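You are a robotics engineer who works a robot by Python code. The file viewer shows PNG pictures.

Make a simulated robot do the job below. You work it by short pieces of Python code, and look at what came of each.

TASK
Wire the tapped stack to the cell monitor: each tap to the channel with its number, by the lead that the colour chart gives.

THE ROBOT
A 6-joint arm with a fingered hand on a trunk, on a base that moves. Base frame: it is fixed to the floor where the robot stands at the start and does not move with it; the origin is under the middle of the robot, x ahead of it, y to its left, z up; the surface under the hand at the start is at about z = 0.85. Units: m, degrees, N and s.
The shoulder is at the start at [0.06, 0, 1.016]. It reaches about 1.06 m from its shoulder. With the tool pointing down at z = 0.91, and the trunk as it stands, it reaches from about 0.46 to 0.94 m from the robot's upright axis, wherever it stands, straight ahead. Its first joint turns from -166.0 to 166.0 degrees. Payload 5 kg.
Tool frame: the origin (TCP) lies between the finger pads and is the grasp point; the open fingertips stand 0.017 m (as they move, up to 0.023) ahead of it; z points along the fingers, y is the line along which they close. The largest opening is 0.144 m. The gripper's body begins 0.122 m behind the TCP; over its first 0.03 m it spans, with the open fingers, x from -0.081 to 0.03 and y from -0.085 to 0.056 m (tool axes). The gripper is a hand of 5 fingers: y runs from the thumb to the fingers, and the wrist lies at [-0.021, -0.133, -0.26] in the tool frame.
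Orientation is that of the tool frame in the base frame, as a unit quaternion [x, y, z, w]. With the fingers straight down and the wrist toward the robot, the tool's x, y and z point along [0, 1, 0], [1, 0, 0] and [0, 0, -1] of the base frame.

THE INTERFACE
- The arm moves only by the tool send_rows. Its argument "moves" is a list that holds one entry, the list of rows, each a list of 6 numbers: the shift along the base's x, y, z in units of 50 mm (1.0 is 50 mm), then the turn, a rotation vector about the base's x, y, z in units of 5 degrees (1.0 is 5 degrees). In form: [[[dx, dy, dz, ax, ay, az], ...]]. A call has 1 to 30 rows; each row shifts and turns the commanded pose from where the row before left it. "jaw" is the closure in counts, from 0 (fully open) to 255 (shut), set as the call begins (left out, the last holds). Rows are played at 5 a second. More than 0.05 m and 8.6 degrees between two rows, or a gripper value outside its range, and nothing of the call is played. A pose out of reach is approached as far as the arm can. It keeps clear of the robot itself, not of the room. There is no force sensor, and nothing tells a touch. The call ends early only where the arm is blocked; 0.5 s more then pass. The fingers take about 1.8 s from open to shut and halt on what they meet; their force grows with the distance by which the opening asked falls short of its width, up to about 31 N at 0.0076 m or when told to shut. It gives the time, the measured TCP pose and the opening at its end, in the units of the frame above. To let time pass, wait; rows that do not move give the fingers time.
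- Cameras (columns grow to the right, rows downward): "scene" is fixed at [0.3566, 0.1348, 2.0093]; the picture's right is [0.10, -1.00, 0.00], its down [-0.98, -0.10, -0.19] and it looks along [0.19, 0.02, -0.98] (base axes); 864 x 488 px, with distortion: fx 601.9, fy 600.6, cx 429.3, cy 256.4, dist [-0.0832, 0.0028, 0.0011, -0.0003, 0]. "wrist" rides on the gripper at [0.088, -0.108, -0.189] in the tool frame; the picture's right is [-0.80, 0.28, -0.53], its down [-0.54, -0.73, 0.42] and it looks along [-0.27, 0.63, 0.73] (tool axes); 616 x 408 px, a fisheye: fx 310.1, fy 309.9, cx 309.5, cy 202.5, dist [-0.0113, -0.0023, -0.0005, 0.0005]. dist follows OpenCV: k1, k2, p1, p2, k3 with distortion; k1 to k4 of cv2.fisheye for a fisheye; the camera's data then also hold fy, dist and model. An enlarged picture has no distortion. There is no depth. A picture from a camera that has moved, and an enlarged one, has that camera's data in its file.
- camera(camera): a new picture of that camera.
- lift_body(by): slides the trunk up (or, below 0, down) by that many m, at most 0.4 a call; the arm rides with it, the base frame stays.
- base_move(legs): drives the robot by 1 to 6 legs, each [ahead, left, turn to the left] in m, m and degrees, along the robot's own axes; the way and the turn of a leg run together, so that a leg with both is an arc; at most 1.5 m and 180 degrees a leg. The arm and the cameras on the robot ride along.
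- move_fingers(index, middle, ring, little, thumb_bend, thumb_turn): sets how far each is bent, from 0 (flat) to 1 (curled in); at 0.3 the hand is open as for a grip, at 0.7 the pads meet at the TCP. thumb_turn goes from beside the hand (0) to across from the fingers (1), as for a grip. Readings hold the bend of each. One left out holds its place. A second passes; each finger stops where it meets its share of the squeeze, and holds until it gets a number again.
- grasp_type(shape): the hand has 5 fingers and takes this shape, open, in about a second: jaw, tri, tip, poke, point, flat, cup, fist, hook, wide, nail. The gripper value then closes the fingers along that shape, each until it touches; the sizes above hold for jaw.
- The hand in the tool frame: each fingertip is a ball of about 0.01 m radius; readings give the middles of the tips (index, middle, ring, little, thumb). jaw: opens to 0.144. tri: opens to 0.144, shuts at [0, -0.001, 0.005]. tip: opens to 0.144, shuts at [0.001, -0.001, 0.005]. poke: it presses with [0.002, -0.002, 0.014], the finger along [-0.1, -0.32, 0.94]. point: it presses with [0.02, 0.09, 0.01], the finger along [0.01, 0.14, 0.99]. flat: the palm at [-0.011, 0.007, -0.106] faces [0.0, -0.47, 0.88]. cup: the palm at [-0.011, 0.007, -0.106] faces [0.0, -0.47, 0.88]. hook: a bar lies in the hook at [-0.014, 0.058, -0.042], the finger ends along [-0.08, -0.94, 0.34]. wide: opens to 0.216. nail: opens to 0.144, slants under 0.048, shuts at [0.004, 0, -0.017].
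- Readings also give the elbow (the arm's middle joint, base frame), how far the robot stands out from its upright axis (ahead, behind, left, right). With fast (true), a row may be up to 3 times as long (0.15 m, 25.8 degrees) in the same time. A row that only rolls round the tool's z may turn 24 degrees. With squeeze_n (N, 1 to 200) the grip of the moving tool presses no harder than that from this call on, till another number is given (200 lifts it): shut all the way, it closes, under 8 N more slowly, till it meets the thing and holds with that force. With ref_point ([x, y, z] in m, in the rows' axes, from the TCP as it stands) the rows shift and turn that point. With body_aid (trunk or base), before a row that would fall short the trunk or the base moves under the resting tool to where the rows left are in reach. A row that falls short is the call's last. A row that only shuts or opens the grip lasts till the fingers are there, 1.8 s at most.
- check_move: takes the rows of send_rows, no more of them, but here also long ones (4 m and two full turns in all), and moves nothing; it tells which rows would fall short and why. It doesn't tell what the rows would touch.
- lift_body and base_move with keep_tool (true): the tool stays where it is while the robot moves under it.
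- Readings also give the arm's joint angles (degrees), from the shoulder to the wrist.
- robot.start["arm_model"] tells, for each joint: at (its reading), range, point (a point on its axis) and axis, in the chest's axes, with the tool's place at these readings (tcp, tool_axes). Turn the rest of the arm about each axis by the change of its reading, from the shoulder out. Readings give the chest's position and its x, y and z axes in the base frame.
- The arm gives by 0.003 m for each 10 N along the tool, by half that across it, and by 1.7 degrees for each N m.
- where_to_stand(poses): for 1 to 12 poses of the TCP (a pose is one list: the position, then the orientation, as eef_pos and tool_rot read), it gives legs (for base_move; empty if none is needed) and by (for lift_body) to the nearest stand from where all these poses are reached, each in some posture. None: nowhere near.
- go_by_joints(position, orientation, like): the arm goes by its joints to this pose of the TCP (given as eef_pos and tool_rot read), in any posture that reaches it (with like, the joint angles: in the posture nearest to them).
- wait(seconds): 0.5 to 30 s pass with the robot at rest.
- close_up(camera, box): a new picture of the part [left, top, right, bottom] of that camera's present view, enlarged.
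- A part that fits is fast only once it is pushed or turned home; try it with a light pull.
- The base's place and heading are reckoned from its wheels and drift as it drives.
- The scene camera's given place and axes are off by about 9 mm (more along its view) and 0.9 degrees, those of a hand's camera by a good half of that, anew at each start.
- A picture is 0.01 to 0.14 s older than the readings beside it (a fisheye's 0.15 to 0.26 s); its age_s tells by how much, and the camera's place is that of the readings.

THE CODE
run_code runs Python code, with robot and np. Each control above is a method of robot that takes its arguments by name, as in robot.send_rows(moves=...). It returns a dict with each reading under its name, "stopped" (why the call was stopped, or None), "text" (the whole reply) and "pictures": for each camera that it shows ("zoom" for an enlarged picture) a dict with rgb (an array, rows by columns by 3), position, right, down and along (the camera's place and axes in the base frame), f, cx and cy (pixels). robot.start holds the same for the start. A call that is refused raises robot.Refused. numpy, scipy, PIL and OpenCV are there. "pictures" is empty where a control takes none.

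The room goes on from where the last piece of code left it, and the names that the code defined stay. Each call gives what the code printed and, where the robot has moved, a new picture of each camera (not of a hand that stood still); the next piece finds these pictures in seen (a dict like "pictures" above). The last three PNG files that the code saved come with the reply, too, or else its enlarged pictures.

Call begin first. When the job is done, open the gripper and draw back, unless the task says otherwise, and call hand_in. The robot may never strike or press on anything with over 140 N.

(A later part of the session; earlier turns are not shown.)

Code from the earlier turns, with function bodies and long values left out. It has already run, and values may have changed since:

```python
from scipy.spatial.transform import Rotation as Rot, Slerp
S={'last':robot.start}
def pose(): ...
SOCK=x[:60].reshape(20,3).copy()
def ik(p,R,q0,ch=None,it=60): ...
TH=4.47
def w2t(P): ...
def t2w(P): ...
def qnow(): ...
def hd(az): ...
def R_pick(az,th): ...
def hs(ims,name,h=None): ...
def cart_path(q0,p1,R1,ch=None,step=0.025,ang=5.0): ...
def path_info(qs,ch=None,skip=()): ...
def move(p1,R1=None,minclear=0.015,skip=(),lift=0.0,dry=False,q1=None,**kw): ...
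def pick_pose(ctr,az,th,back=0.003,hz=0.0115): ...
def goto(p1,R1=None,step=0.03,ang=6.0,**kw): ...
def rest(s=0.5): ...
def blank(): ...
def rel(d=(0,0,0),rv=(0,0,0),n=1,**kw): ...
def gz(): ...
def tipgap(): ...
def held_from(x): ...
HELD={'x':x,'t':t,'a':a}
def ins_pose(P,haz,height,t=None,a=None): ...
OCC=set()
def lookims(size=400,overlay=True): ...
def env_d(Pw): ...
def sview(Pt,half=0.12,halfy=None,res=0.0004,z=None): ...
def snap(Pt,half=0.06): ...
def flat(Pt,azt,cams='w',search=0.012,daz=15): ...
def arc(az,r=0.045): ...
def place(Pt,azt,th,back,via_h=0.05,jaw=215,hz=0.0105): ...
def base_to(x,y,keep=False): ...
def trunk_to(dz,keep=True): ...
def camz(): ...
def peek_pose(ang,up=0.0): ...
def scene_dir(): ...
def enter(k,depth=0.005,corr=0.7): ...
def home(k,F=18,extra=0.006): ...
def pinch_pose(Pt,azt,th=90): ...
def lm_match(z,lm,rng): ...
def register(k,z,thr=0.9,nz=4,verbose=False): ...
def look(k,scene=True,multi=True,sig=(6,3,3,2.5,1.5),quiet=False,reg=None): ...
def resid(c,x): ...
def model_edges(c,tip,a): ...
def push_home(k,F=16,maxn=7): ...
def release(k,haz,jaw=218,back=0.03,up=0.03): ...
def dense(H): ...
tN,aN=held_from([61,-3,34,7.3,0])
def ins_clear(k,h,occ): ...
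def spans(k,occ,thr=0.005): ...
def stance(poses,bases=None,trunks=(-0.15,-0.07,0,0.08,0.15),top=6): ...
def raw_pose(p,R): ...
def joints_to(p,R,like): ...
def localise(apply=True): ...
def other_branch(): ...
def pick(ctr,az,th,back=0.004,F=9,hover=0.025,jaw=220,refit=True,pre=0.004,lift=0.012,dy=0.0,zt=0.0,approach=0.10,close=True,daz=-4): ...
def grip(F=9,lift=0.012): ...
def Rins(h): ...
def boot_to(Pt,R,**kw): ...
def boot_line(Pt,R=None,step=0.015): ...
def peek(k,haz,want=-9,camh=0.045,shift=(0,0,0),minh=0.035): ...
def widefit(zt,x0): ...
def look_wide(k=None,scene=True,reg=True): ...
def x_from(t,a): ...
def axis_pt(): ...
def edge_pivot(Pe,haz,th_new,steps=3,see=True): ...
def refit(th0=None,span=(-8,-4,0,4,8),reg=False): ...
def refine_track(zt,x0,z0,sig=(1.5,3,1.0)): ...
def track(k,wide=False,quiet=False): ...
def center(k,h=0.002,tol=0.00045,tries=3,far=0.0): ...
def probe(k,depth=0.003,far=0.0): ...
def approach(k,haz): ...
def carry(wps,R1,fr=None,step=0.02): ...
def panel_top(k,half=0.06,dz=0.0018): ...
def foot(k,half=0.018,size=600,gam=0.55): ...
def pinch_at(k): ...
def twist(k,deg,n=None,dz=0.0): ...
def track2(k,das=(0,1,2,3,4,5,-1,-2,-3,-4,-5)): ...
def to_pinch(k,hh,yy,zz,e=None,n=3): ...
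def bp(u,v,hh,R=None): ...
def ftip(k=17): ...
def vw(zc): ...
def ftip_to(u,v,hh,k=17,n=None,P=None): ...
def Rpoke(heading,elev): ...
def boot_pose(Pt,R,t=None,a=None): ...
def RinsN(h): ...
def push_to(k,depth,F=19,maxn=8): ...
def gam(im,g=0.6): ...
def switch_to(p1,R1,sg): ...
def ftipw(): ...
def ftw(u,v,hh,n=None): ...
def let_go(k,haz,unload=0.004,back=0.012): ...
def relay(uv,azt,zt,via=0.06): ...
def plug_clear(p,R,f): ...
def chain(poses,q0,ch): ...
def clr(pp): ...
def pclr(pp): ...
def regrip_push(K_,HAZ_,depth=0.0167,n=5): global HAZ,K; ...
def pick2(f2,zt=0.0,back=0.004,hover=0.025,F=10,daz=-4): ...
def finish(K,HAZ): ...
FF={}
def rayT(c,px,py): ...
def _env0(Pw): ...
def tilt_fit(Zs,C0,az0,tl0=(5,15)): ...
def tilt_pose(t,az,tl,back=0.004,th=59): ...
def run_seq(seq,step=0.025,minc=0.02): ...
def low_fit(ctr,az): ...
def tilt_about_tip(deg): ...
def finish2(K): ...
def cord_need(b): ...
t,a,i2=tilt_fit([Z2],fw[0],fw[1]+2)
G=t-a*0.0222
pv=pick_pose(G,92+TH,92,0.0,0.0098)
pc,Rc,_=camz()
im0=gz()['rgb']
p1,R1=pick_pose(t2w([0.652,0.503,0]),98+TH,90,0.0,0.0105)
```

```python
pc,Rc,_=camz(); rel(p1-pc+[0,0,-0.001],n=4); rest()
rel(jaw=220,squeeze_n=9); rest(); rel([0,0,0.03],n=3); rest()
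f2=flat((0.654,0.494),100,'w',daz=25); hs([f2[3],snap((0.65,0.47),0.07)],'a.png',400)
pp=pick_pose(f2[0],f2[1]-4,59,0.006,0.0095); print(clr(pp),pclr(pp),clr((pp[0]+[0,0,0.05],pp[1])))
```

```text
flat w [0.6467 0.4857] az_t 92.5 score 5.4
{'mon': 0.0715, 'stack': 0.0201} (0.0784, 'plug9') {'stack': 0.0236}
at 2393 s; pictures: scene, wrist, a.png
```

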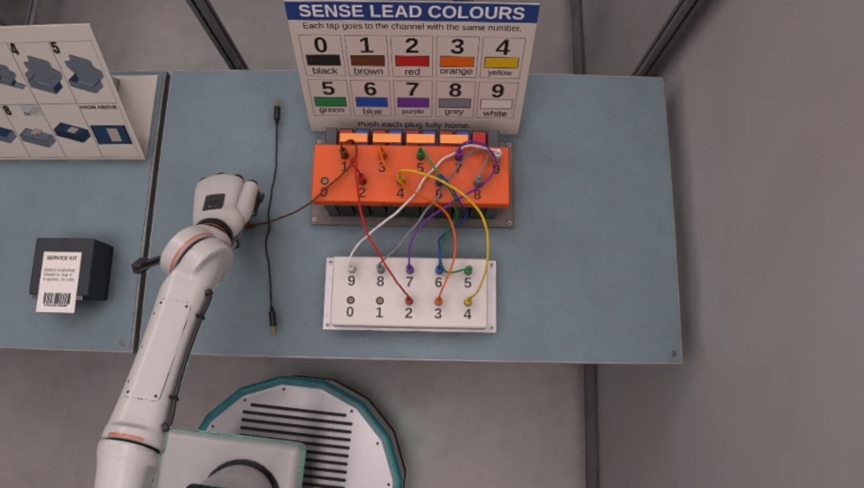

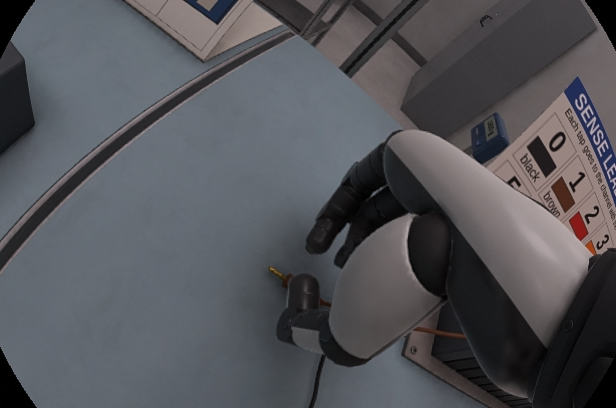

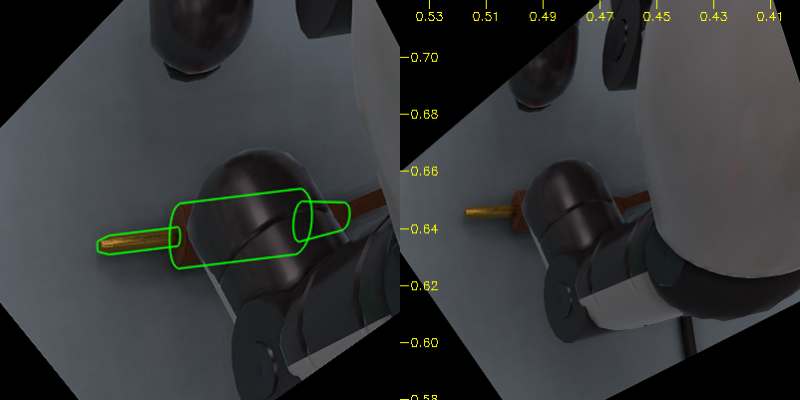

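```python
rel([0,0,0.12],n=4); rest(); trunk_to(0.06,keep=False); rest()
f=flat((0.647,0.486),92,'s'); pp=pick_pose(f2[0],f2[1]-4,59,0.006,0.0095)
HELD['x']=np.array([58,-4,35.5,7,0.]); HELD['t'],HELD['a']=held_from(HELD['x'])
K,HAZ=1,148; print([(h,round(float(ins_clear(K,h,OCC)),3)) for h in (135,148,160)])
Rm=Slerp([0,1],Rot.concatenate([pp[1],Rins(HAZ)]))
WP=[(0.645,0.46,0.91),(0.61,0.41,1.02),(0.55,0.30,1.045),(0.495,0.205,1.01)]; FR=[0,0.25,0.7,1]
poses=[(pp[0]+[0,0,0.15],pp[1]),(pp[0]+[0,0,0.03],pp[1]),pp]+[boot_pose(P,Rm(f_),HELD['t'],HELD['a']) for P,f_ in zip(WP,FR)]+[ins_pose(SOCK[K],HAZ,-0.017)]
for b in [(-0.09,0.50),(-0.09,0.58)]:
    c=(np.array([b[0],b[1],1.076]),np.eye(3)); q,ok=ik(t2w([0.62,0.45,1.2]),R_pick(112,62),np.array([19,11,0,80,-112,-90,165.]),c,40); print(b,np.round(q),ok); chain(poses,q,c)
blank()
```

```text
flat s [0.647  0.4857] az_t 92.5 score 7.5
[(135, 0.018), (148, 0.026), (160, 0.018)]
(-0.09, 0.5) [  19.   21.    0.   71. -109.  -91.  170.] True
   {'n': 9, 'clear': (0.0743, 'stack', 16), 'margin': 5.2, 'q6': 47.6, 'end': [14, 20, 102, -108, -48, 145]}
   {'n': 5, 'clear': (0.0201, 'stack', 18), 'margin': 31.6, 'q6': 41.3, 'end': [14, 31, 105, -93, -41, 122]}
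   {'n': 2, 'clear': (0.007, 'table', 12), 'margin': 41.6, 'q6': 40.6, 'end': [14, 35, 105, -89, -41, 116]}
   {'n': 3, 'clear': (0.0209, 'stack', 18), 'margin': 41.3, 'q6': 41.0, 'end': [14, 28, 106, -96, -42, 126]}
   {'n': 5, 'clear': (0.0281, 'stack', 16), 'margin': 35.3, 'q6': 39.8, 'end': [16, 11, 112, -110, -40, 117]}
   {'n': 9, 'clear': (0.089, 'stack', 12), 'margin': 20.1, 'q6': 35.7, 'end': [28, 0, 127, -85, -39, 44]}
   {'n': 6, 'clear': (0.0797, 'plug9', 2), 'margin': 14.4, 'q6': 41.1, 'end': [46, 8, 133, -63, -61, -7]}
   {'n': 4, 'clear': (0.0253, 'mon', 2), 'margin': 14.0, 'q6': 61.6, 'end': [46, 19, 133, -53, -64, -20]}
(-0.09, 0.58) [  26.   27.    0.   63. -104. -100.  170.] True
   {'n': 9, 'clear': (0.0743, 'stack', 16), 'margin': 5.3, 'q6': 55.6, 'end': [22, 24, 97, -108, -56, 144]}
   {'n': 5, 'clear': (0.0201, 'stack', 18), 'margin': 31.8, 'q6': 48.4, 'end': [22, 34, 100, -97, -48, 125]}
   {'n': 2, 'clear': (0.007, 'table', 12), 'margin': 46.7, 'q6': 47.3, 'end': [22, 37, 100, -94, -47, 120]}
   {'n': 3, 'clear': (0.0209, 'stack', 18), 'margin': 43.7, 'q6': 47.9, 'end': [22, 31, 101, -99, -50, 128]}
   {'n': 5, 'clear': (0.0281, 'stack', 16), 'margin': 40.7, 'q6': 48.2, 'end': [25, 15, 106, -108, -48, 115]}
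   {'n': 9, 'clear': (0.089, 'stack', 12), 'margin': 27.6, 'q6': 44.8, 'end': [38, 6, 119, -88, -48, 46]}
   {'n': 6, 'clear': (0.0797, 'plug9', 2), 'margin': 24.5, 'q6': 49.6, 'end': [53, 16, 122, -69, -66, -1]}
   {'n': 4, 'clear': (0.0253, 'mon', 2), 'margin': 24.9, 'q6': 66.3, 'end': [53, 25, 122, -62, -67, -13]}
at 2398 s; pictures: scene, wrist, z.png
```

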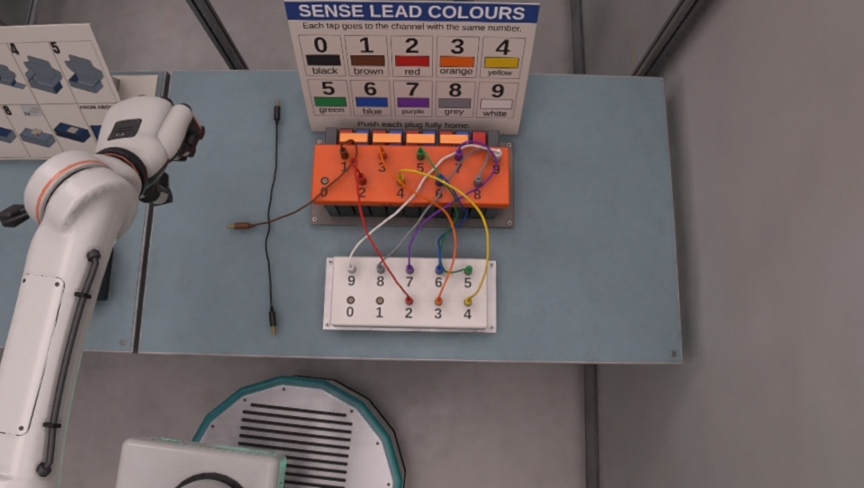

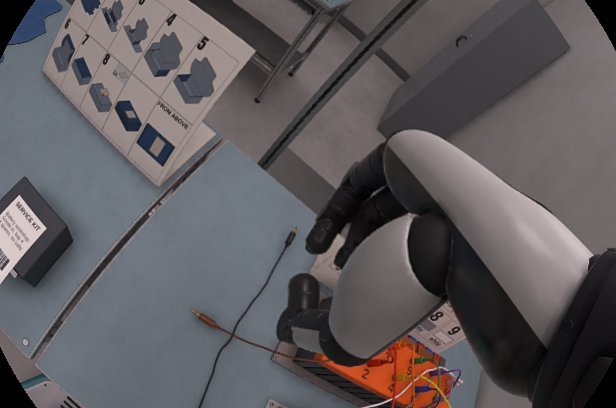

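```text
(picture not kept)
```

```python
base_to(-0.08,0.52); rest()
ch=(np.array(S['last']['chest position']),np.array(S['last']['chest axes']).T)
switch_to(t2w([0.62,0.44,1.20]),R_pick(115,74),-1); rest()
print(move(*poses[0],dry=True)); move(*poses[0]); move(pp[0]+[0,0,0.04],pp[1],minclear=0.008); rest(); f2=flat((0.647,0.486),92.5,'w'); hs([f2[3]],'a.png',330)
```

```text
base [-0.08   0.518  1.072]
[  0.5  -4.2   0.   97.6  -6.2  59.3 -32.3] [array([  18.1695,   16.7536,    0.    ,   72.4432, -117.7672,  -87.7865,  162.8691])]
sweep (0.2356, 'back', 1)
joints [18.3, 16.7, 0.0, 72.6, -117.4, -87.8, 162.5]
{'n': 9, 'clear': (0.0731, 'stack', 14), 'margin': 11.2, 'q6': 49.6, 'end': [16, 19, 103, -108, -50, 144]}
flat w [0.6465 0.4835] az_t 91.0 score 6.5
at 2411 s; pictures: scene, wrist, a.png
```

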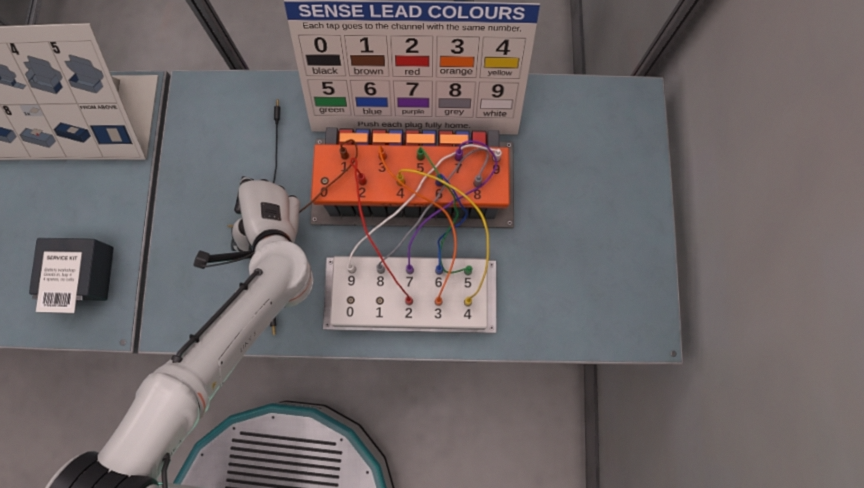

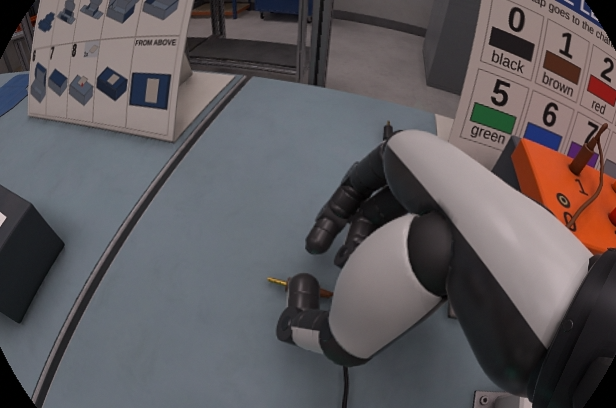

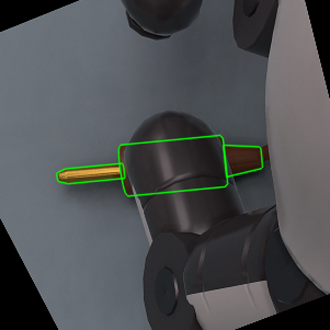

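```python
ims=pick(f2[0],f2[1],59,back=0.007,approach=0,refit=False,hover=0.025,close=False,jaw=None,daz=-4)
f3,al,ac=low_fit(f2[0],f2[1]); print(clr(pose())); hs([f3[3]]+ims,'a.png',330)
```

```text
down [-0.2 -2.5  1.4]
plug centre ahead of pinch 3.4 left -0.2 az_t 86.5 score 8.7 tip h 11.8
{'mon': 0.0666, 'stack': 0.0189}
at 2415 s; pictures: scene, wrist, a.png
```

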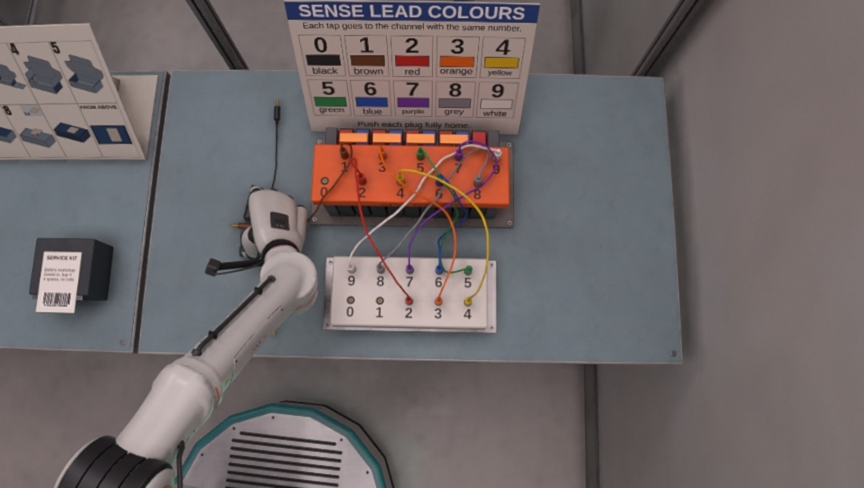

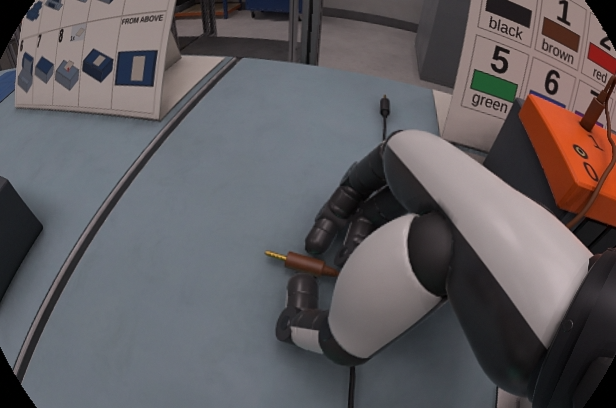

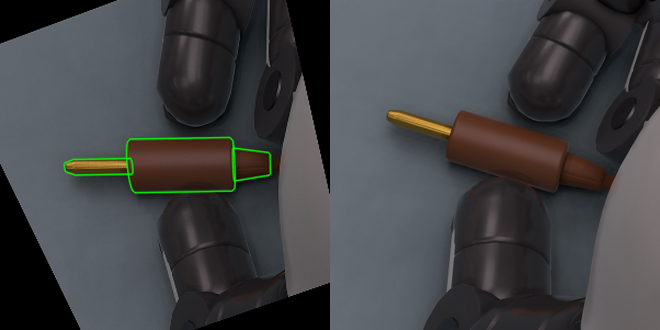

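```python
ims=grip(10); im=refit(); print(HELD['x']); hs(ims+[im],'a.png',330)
```

```text
grip gap 25.5 27.8 z [-0.1 -1.7 13.6]
look lm []  d [0. 0. 0.] held [56.1 -3.  35.5  8.  -2. ] [61.] gap 27.8
refit [([56.8, -3.4, 35.8, 9.7, -1.1], 64), ([56.8, -3.4, 35.8, 9.6, -1.1], 64), ([56.1, -2.9, 35.5, 8.0, -2.0], 62), ([56.1, -2.9, 35.5, 8.0, -2.0], 62)]
[56.8209 -3.3852 35.7843  9.6508 -1.0924]
at 2419 s; pictures: scene, wrist, a.png
```

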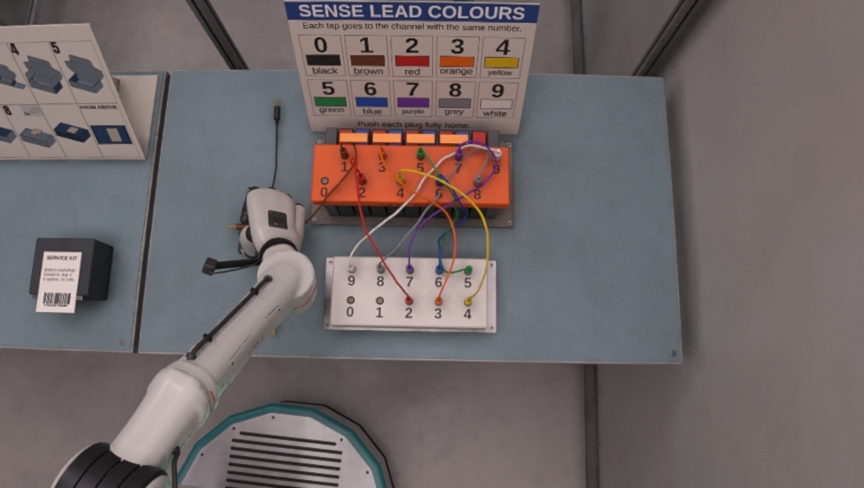

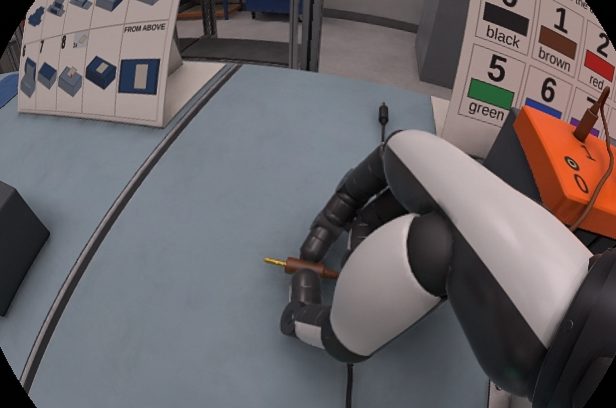

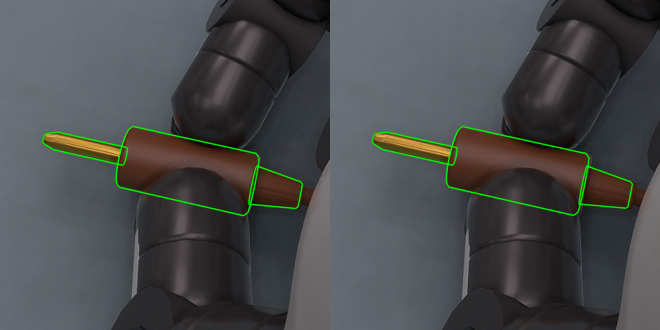

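```python
Rm=Slerp([0,1],Rot.concatenate([pose()[1],Rins(HAZ)]))
WP=[(0.645,0.46,0.91),(0.61,0.41,1.02),(0.55,0.30,1.05),(0.505,0.17,1.04),(0.495,0.203,1.01)]; FR=[0,0.25,0.7,1,1]
q=chain([boot_pose(P,Rm(f_),HELD['t'],HELD['a']) for P,f_ in zip(WP,FR)],qnow(),ch); assert q is not None
carry(WP,Rins(HAZ),fr=FR,step=0.025); rest()
im=refit(); print(tipgap(),qnow()); hs([im,sview((0.62,0.25),half=0.2,halfy=0.22,res=0.0008)],'a.png',500)
```

```text
{'n': 2, 'clear': (0.0217, 'stack', 18), 'margin': 39.6, 'q6': 42.1, 'end': [16, 27, 107, -96, -43, 127]}
   {'n': 5, 'clear': (0.0282, 'stack', 16), 'margin': 34.7, 'q6': 41.4, 'end': [18, 10, 112, -110, -42, 118]}
   {'n': 9, 'clear': (0.0911, 'stack', 12), 'margin': 21.0, 'q6': 38.6, 'end': [31, -1, 126, -89, -41, 49]}
   {'n': 6, 'clear': (0.1011, 'plug9', 2), 'margin': 20.2, 'q6': 44.2, 'end': [51, 9, 124, -73, -63, 4]}
   {'n': 2, 'clear': (0.0807, 'plug9', 2), 'margin': 16.0, 'q6': 61.9, 'end': [49, 8, 131, -68, -62, -3]}
refit [([58.2, -4.2, 35.0, 7.6, -2.6], 50), ([58.2, -4.5, 35.0, 7.5, -2.7], 47), ([60.9, -5.9, 34.2, 6.9, -3.1], 47), ([50.8, -0.1, 37.1, 6.8, -3.0], 35)]
27.8 [ 48.6   7.4   0.  130.5 -68.4 -61.5  -2.1]
at 2427 s; pictures: scene, wrist, a.png
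```

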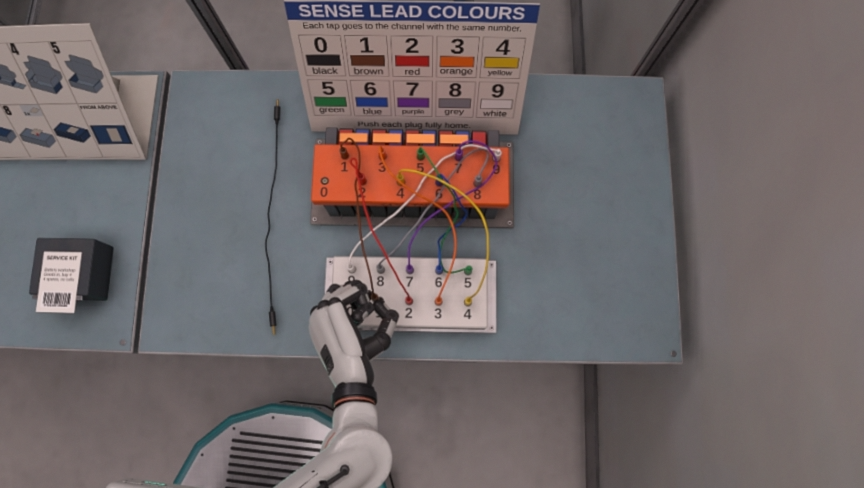

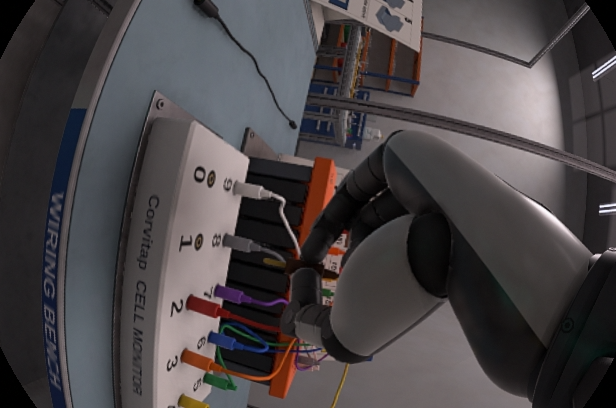

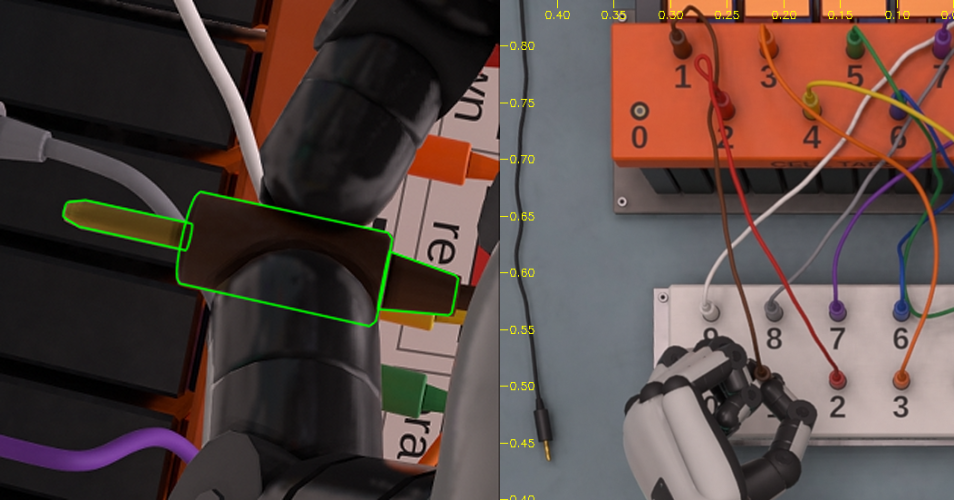

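```python
ims=peek(K,HAZ,want=-17,camh=0.03); hs(ims+[gam(lookims(360,False)[1])],'a.png',400); print(HELD['x'],qnow())
```

```text
peek ang -20 up 0.017 [-17.1  -5. ]
look lm [9] [0.13 0.05 0.03] d [-0.1  0.1 -0. ] held [61.6 -6.2 34.5  6.6 -3.3] [50. 42.] gap 27.1
[([61.6, -6.2, 34.5, 6.6, -3.3], 134), ([61.6, -6.2, 34.5, 6.6, -3.3], 134), ([61.6, -6.2, 34.5, 6.6, -3.3], 134), ([61.6, -6.2, 34.5, 6.6, -3.3], 134)]
[61.6134 -6.1866 34.5     6.6171 -3.3336] [ 49.2  16.9   0.  138.8 -35.6 -83.4 -34.9]
at 2429 s; pictures: scene, wrist, a.png
```

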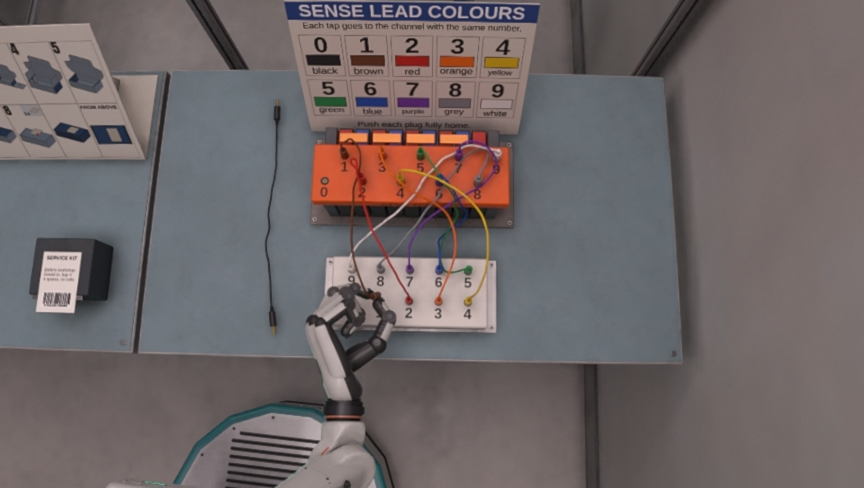

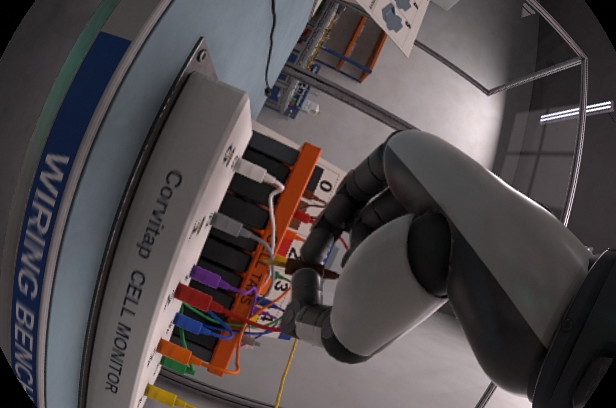

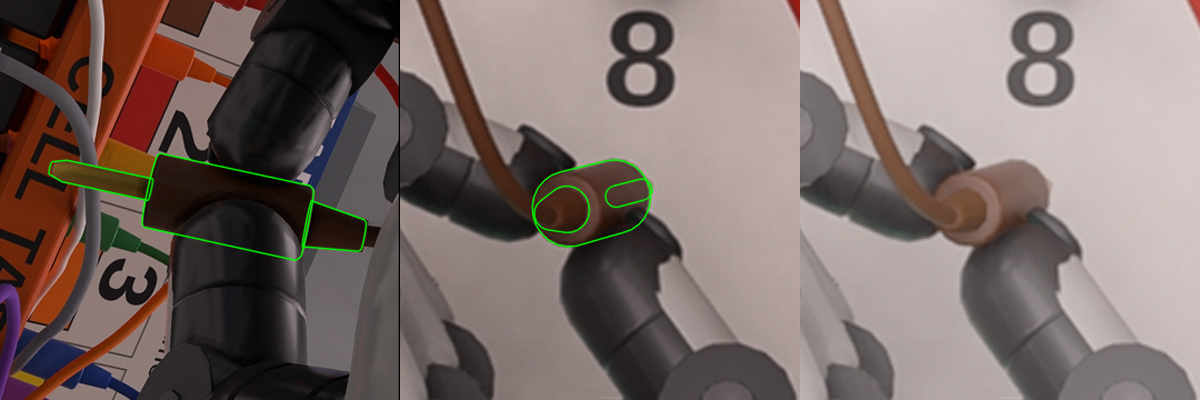

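```python
approach(K,HAZ); print(center(K)); hs(lookims(360)[:1]+[foot(K,half=0.04)],'a.png',360)
```

```text
track lm [8] 0.1 held [62.6 -5.8 34.8  6.6 -3.3] [55.] gap 26.0 | far,left,z [-0.6  2.8 11.8] tilt [-0.7  0.9]
track lm [7] 0.11 held [62.7 -5.7 34.8  6.6 -3.2] [49.] gap 26.0 | far,left,z [-0.3 -0.3  2.4] tilt [-0.2  0.5]
True
at 2432 s; pictures: scene, wrist, a.png
```

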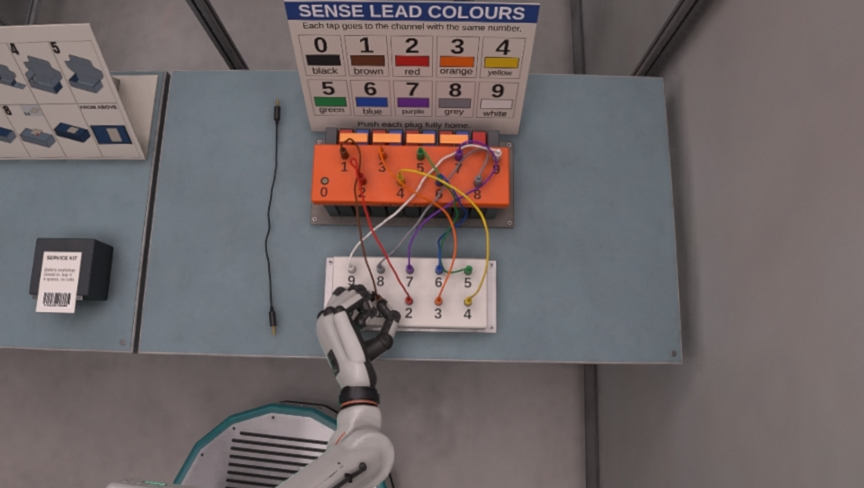

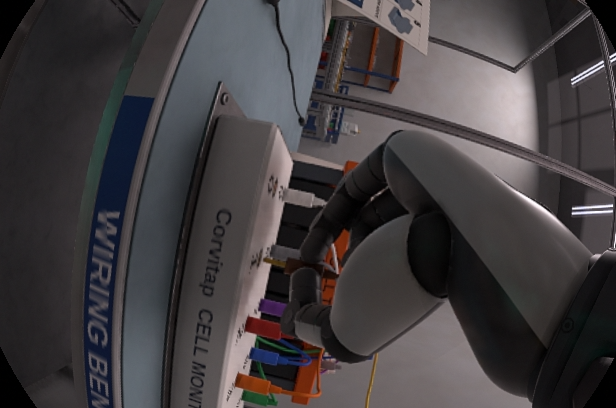

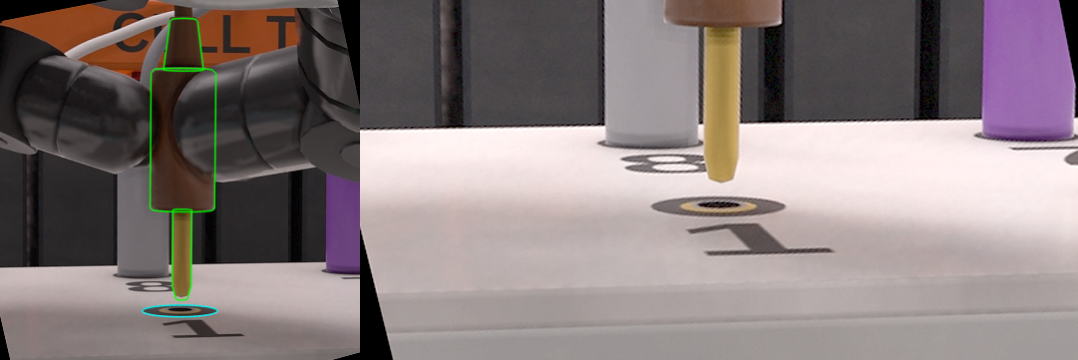

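```python
ok,ims=finish(K,HAZ); print(ok); hs(ims,'a.png',330)
```

```text
track lm [6] 0.1 held [62.6 -5.7 34.8  6.6 -3.3] [51.] gap 27.4 | far,left,z [-0.1 -0.  -2.9] tilt [-0.2  0.5]
probe True
track lm [6] 0.15 held [62.4 -5.8 34.2  6.6 -3.4] [44.] gap 26.2 | far,left,z [-0.4 -0.1 -5.7] tilt [-0.   0.2]
track lm [3] 0.14 held [63.1 -5.5 34.2  6.6 -3.1] [38.] gap 27.1 | far,left,z [  0.2  -0.1 -10.1] tilt [-0.4  0.9]
track lm [2] 0.14 held [63.4 -5.4 34.   6.6 -3.2] [38.] gap 27.1 | far,left,z [ -0.6  -0.1 -12.3] tilt [-0.7  1. ]
track lm [] 1.2 held [63.4 -5.4 33.8  6.6 -3.1] [34.] gap 27.1 | far,left,z [ -0.3   1.3 -13.6] tilt [-0.6  1.1]
track lm [] 1.2 held [63.1 -5.5 33.8  6.6 -3.2] [24.] gap 27.1 | far,left,z [  0.7   0.8 -17.4] tilt [-0.5  0.8]
track lm [] 1.2 held [63.  -5.6 33.8  6.6 -3.1] [27.] gap 26.8 | far,left,z [ -0.3   0.5 -17.5] tilt [-0.3  0.7]
True
at 2441 s; pictures: scene, wrist, a.png
```

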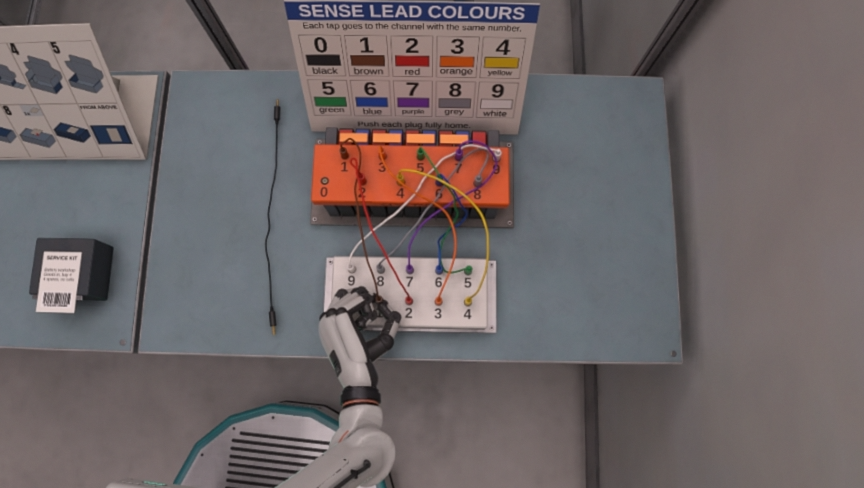

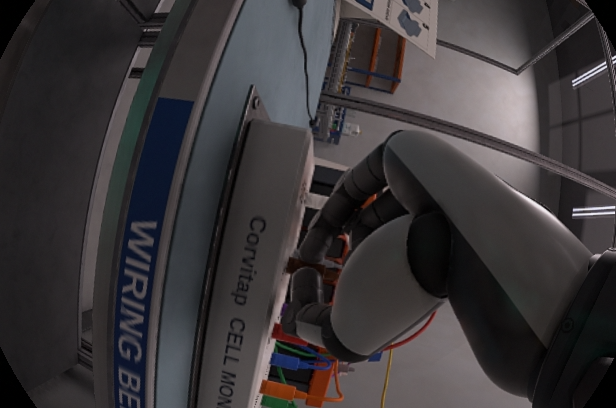

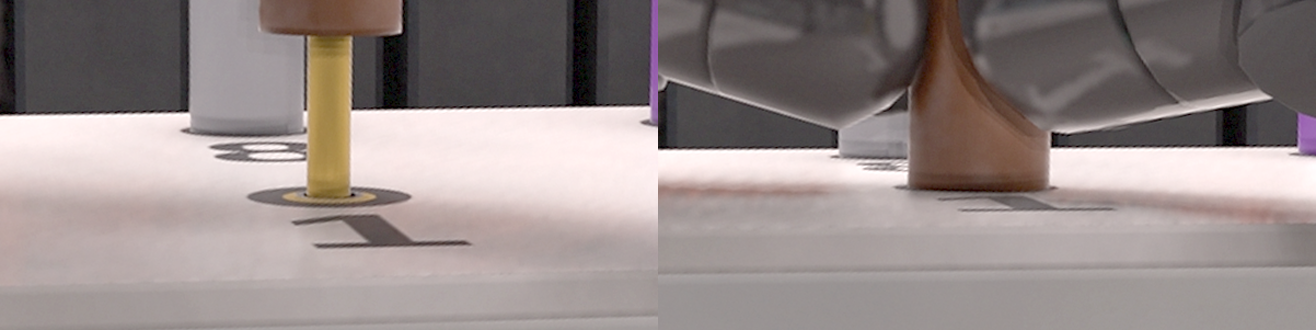

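```python
rel([0,0,-0.0025],n=2); rest(); track(K,True)
ims=let_go(K,HAZ,unload=0.005,back=0.014); hs(ims,'a.png',300); print(OCC)
```

```text
track lm [] 1.2 held [63.  -5.5 33.2  6.6 -2.9] [26.] gap 26.1 | far,left,z [  0.9   0.4 -17.5] tilt [-0.4  0.7]
seat view 1 [6, 6] [-0.7  0.7  0.2]
{1, 2, 3, 4, 5, 6, 7, 8, 9, 11, 12, 13, 14, 15, 16, 17, 18, 19}
at 2447 s; pictures: scene, wrist, a.png
```

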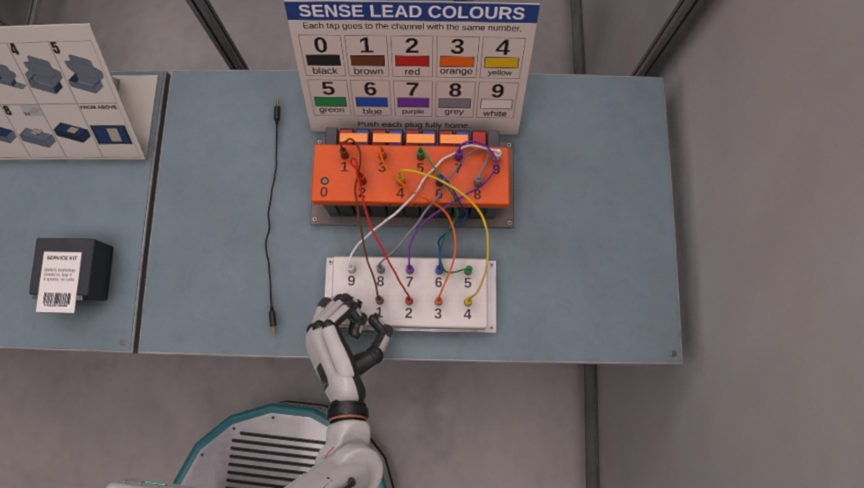

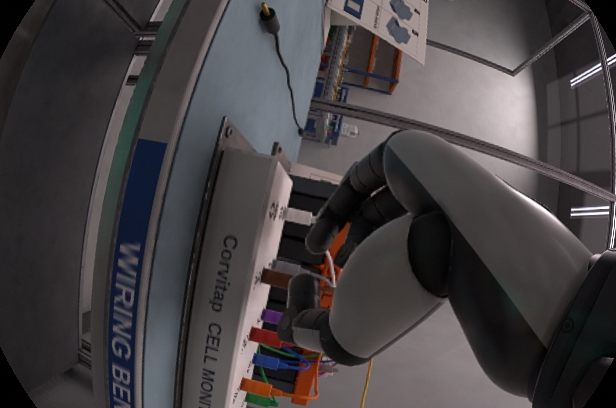

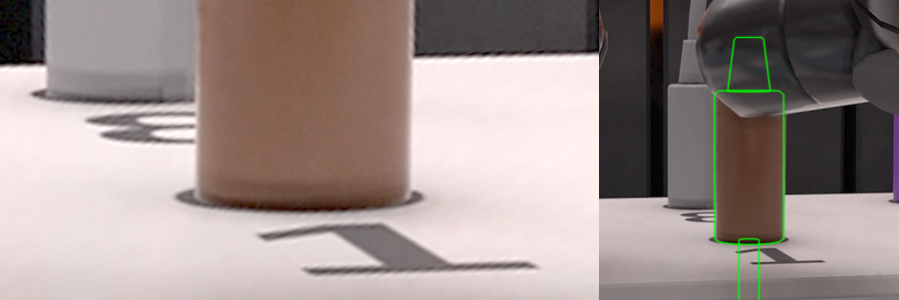

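```python
rel([-0.005,0,0.09],n=3); rest()
f=flat((0.465,0.412),189,'s'); FF['kn']=f; pp=pick_pose(f[0],f[1]-4,59,0.004,0.0095); print(clr(pp),pclr(pp))
HELD['x']=np.array([58,-4,35.5,7,0.]); HELD['t'],HELD['a']=held_from(HELD['x'])
K=0; print([(h,round(float(ins_clear(K,h,OCC)),3)) for h in (120,135,148,160,170)])
for h in (150,165):
    o=stance([pp,ins_pose(SOCK[0],h,0.0,tN,aN)],bases=[(-0.08,0.52),(-0.1,0.62),(-0.1,0.4),(0,0.55)],top=6,trunks=(-0.1,0,0.06,0.14))
blank()
```

```text
flat s [0.465 0.412] az_t 189.5 score 8.0
{'mon': 0.0476, 'stack': 0.0303} (0.0472, 'plug12')
[(120, 0.02), (135, 0.032), (148, 0.027), (160, 0.018), (170, 0.01)]
(243, (0, 0.55), -0.1, [[21, 28, 90, -112, -134, 117], [58, -12, 138, -76, -73, 11]])
(247, (-0.08, 0.52), 0, [[16, 45, 76, -115, -125, 114], [44, 4, 138, -58, -62, -14]])
(252, (-0.08, 0.52), 0.06, [[16, 50, 77, -119, -117, 108], [44, 14, 139, -50, -66, -24]])
(255, (-0.08, 0.52), 0.14, [[16, 58, 75, -124, -109, 101], [44, 28, 137, -42, -72, -35]])
(287, (-0.1, 0.62), 0.06, [[23, 59, 60, -115, -132, 113], [52, 23, 123, -61, -68, -15]])
(291, (-0.1, 0.62), 0.14, [[23, 67, 57, -121, -124, 107], [52, 35, 122, -54, -71, -25]])
(210, (-0.08, 0.52), 0, [[16, 45, 76, -115, -125, 114], [49, 12, 129, -72, -77, -5]])
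(214, (-0.08, 0.52), 0.06, [[16, 50, 77, -119, -117, 108], [49, 20, 129, -68, -77, -14]])
(218, (0, 0.55), -0.1, [[21, 28, 90, -112, -134, 117], [62, -2, 128, -79, -91, 14]])
(220, (-0.08, 0.52), 0.14, [[16, 58, 75, -124, -109, 101], [49, 32, 127, -63, -78, -26]])
(223, (0, 0.55), 0, [[21, 35, 93, -123, -117, 103], [62, 9, 132, -77, -86, -3]])
(228, (0, 0.55), 0.06, [[21, 41, 93, -127, -109, 97], [62, 18, 133, -75, -84, -14]])
at 2449 s; pictures: scene, wrist, z.png
```

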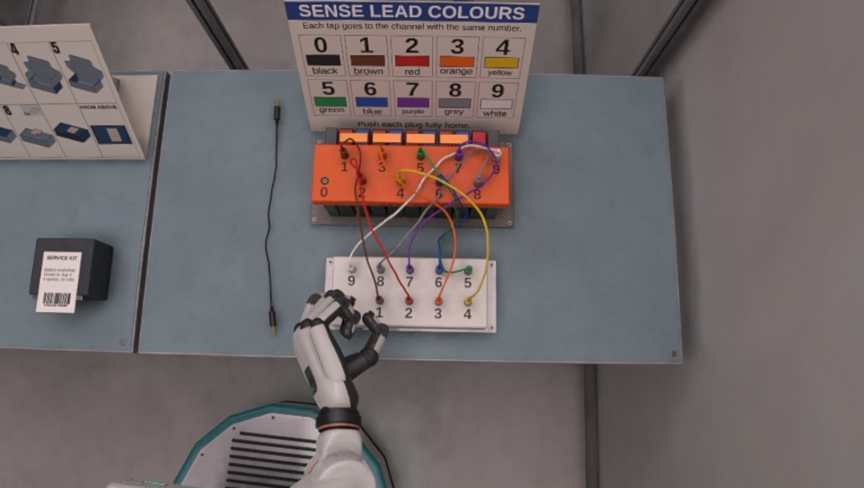

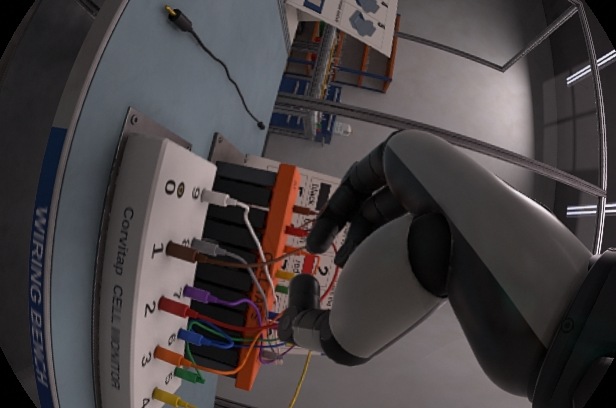

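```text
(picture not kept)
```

```python
HAZ=142
Rm=Slerp([0,1],Rot.concatenate([pp[1],Rins(HAZ)]))
APP=[(t2w([0.50,0.33,1.14]),Rm(0.6)),(pp[0]+[0,0.02,0.2],pp[1]),(pp[0]+[0,0,0.035],pp[1])]
R2=R_pick(172+TH,59)
seq=[((0.45,0.435,0.885),R_pick(178+TH,59)),((0.37,0.485,0.885),R2),((0.46,0.44,0.98),R2),((0.52,0.36,1.03),Rm(0.5)),((0.495,0.26,1.01),Rins(HAZ))]
q=chain(APP+[pp]+[boot_pose(P,R,HELD['t'],HELD['a']) for P,R in seq]+[ins_pose(SOCK[0],HAZ,-0.018)],qnow(),ch); blank()
```

```text
{'n': 9, 'clear': (0.131, 'plug1', 11), 'margin': 12.1, 'q6': 59.7, 'end': [30, -2, 101, -120, -83, 86]}
   {'n': 13, 'clear': (0.1796, 'stack', 15), 'margin': 14.1, 'q6': 87.2, 'end': [14, 36, 71, -94, -150, 140]}
   {'n': 7, 'clear': (0.042, 'table', 12), 'margin': 19.5, 'q6': 122.0, 'end': [16, 47, 77, -116, -122, 112]}
   {'n': 2, 'clear': (0.007, 'table', 12), 'margin': 44.2, 'q6': 117.6, 'end': [16, 50, 77, -119, -118, 108]}
   {'n': 3, 'clear': (0.0171, 'table', 12), 'margin': 44.8, 'q6': 110.6, 'end': [18, 39, 91, -119, -111, 107]}
   {'n': 4, 'clear': (0.0375, 'table', 12), 'margin': 34.5, 'q6': 96.9, 'end': [18, 27, 112, -121, -97, 101]}
   {'n': 6, 'clear': (0.0533, 'table', 12), 'margin': 38.0, 'q6': 100.7, 'end': [18, 31, 89, -110, -121, 121]}
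   {'n': 10, 'clear': (0.1397, 'table', 12), 'margin': 40.0, 'q6': 74.3, 'end': [25, 8, 107, -124, -74, 79]}
   {'n': 11, 'clear': (0.0948, 'plug9', 10), 'margin': 5.5, 'q6': 45.9, 'end': [40, 0, 141, -54, -53, -14]}
   {'n': 4, 'clear': (0.0361, 'mon', 11), 'margin': 5.1, 'q6': 54.3, 'end': [40, 13, 142, -41, -60, -27]}
at 2449 s; pictures: z.png
```

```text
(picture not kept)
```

```python
rel([0,0,0.08],n=3); rest(); base_to(-0.095,0.58); rest()
ch=(np.array(S['last']['chest position']),np.array(S['last']['chest axes']).T)
HAZ=145
Rm=Slerp([0,1],Rot.concatenate([pp[1],Rins(HAZ)]))
APP=[(t2w([0.50,0.37,1.12]),Rm(0.6)),(pp[0]+[0,0.03,0.15],R_pick(178+TH,64)),(pp[0]+[0,0,0.035],pp[1])]
seq=[((0.45,0.435,0.885),R_pick(178+TH,59)),((0.37,0.485,0.885),R2),((0.46,0.44,0.98),R2),((0.52,0.36,1.03),Rm(0.5)),((0.495,0.26,1.01),Rins(HAZ))]
q=chain(APP+[pp]+[boot_pose(P,R,HELD['t'],HELD['a']) for P,R in seq]+[ins_pose(SOCK[0],HAZ,-0.018)],qnow(),ch); assert q is not None
for p,R in APP:
    i=path_info(cart_path(qnow(),p,R)); assert i and i['clear'][0]>0.02 and i['margin']>5,i
    goto(p,R,step=0.03,ang=6)
rest(); f2=flat((0.465,0.412),189.5,'w'); hs([f2[3]],'a.png',330)
```

```text
base [-0.093  0.58   1.072]
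   {'n': 9, 'clear': (0.2162, 'plug1', 7), 'margin': 17.2, 'q6': 63.4, 'end': [32, 2, 99, -118, -83, 81]}
   {'n': 11, 'clear': (0.1568, 'stack', 18), 'margin': 30.0, 'q6': 87.5, 'end': [21, 38, 73, -105, -134, 124]}
   {'n': 5, 'clear': (0.042, 'table', 12), 'margin': 30.9, 'q6': 131.0, 'end': [20, 52, 67, -114, -131, 115]}
   {'n': 2, 'clear': (0.007, 'table', 12), 'margin': 35.4, 'q6': 126.3, 'end': [20, 55, 67, -117, -126, 111]}
   {'n': 3, 'clear': (0.0171, 'table', 12), 'margin': 40.9, 'q6': 117.9, 'end': [22, 44, 82, -118, -118, 109]}
   {'n': 4, 'clear': (0.0375, 'table', 12), 'margin': 41.4, 'q6': 102.7, 'end': [23, 31, 105, -123, -103, 101]}
   {'n': 6, 'clear': (0.0533, 'table', 12), 'margin': 35.3, 'q6': 106.7, 'end': [23, 37, 80, -108, -129, 124]}
   {'n': 10, 'clear': (0.1398, 'table', 12), 'margin': 40.1, 'q6': 81.2, 'end': [31, 15, 98, -122, -81, 77]}
   {'n': 10, 'clear': (0.096, 'plug9', 10), 'margin': 16.0, 'q6': 54.6, 'end': [47, 8, 131, -63, -59, -7]}
   {'n': 4, 'clear': (0.0361, 'mon', 11), 'margin': 15.7, 'q6': 60.0, 'end': [47, 20, 131, -53, -63, -19]}
flat w [0.4654 0.412 ] az_t 189.5 score 6.3
at 2459 s; pictures: scene, wrist, a.png
```

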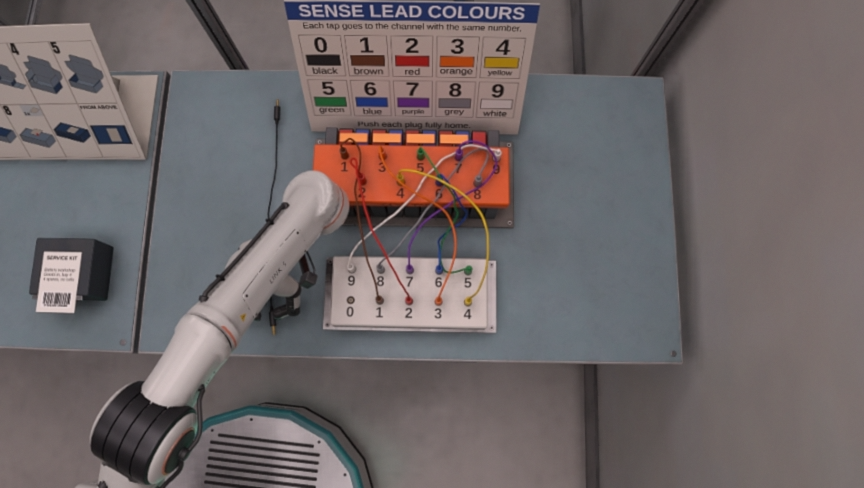

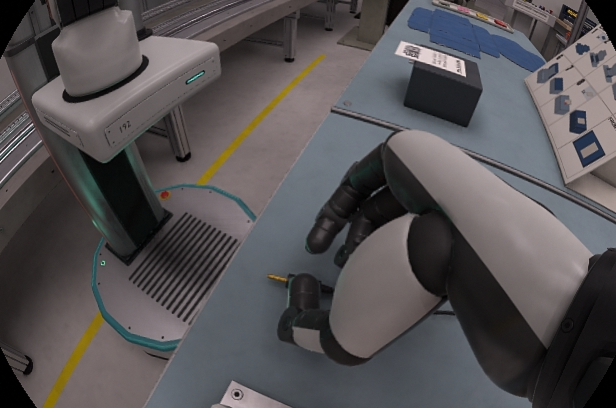

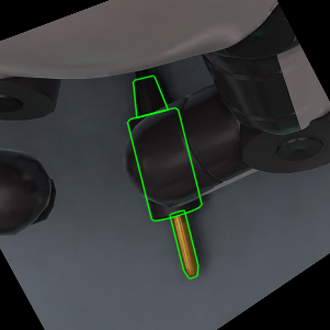

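```python
ims=pick(f2[0],f2[1],59,back=0.004,approach=0,refit=False,hover=0.025,close=False,jaw=None,daz=-4)
f3,al,ac=low_fit(f2[0],f2[1]); hs([f3[3]]+ims,'a.png',330)
```

```text
down [4.8 0.7 1.2]
plug centre ahead of pinch 7.5 left 1.3 az_t 189.5 score 7.1 tip h 9.5
at 2462 s; pictures: scene, wrist, a.png
```

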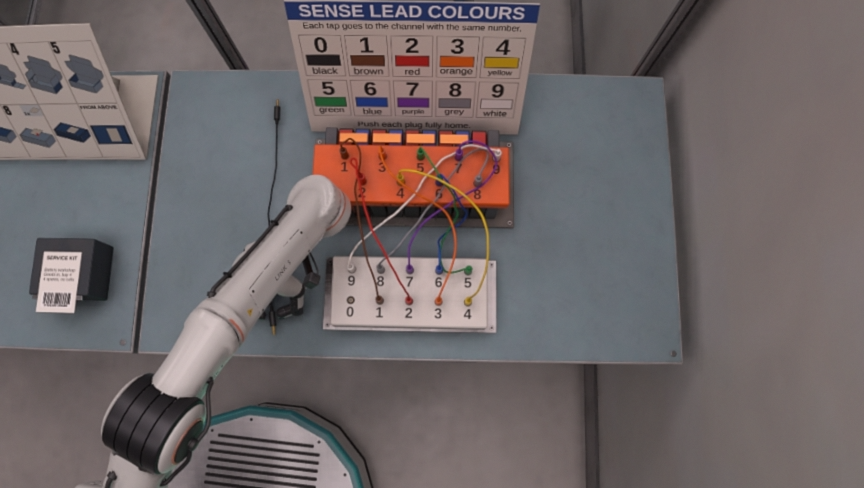

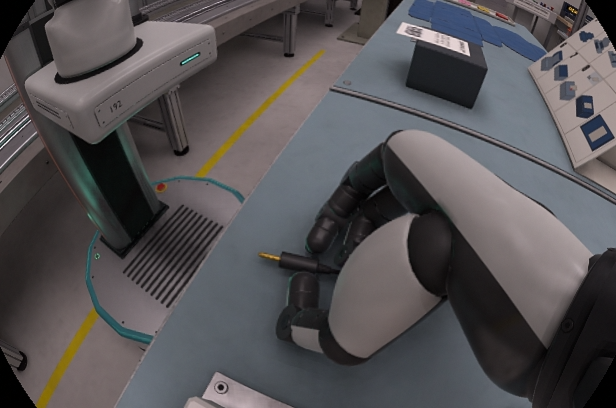

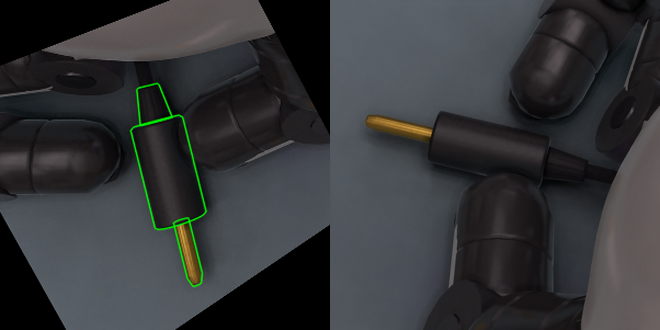

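```python
rel([0,0,0.005]); rel(hd(f3[1])*0.0035); rel([0,0,-0.005],n=2); rest(); f3,al,ac=low_fit(f3[0],f3[1])
ims=grip(10); im=refit(); print(HELD['x']); hs([f3[3],gam(im)],'a.png',400)
```

```text
plug centre ahead of pinch 4.3 left 1.1 az_t 189.0 score 6.4 tip h 9.7
grip gap 28.3 29.1 z [ 0.  -0.2 12.6]
look lm []  d [0. 0. 0.] held [57.9 -5.3 38.3  9.2  1.3] [61.] gap 29.1
refit [([57.8, -5.3, 38.3, 9.0, 1.2], 62), ([57.8, -5.3, 38.3, 9.0, 1.2], 62), ([57.0, -4.8, 38.0, 7.2, 0.2], 59), ([50.7, -1.3, 40.3, 7.4, 0.4], 42)]
[57.7725 -5.2742 38.3376  9.0151  1.1998]
at 2469 s; pictures: scene, wrist, a.png
```

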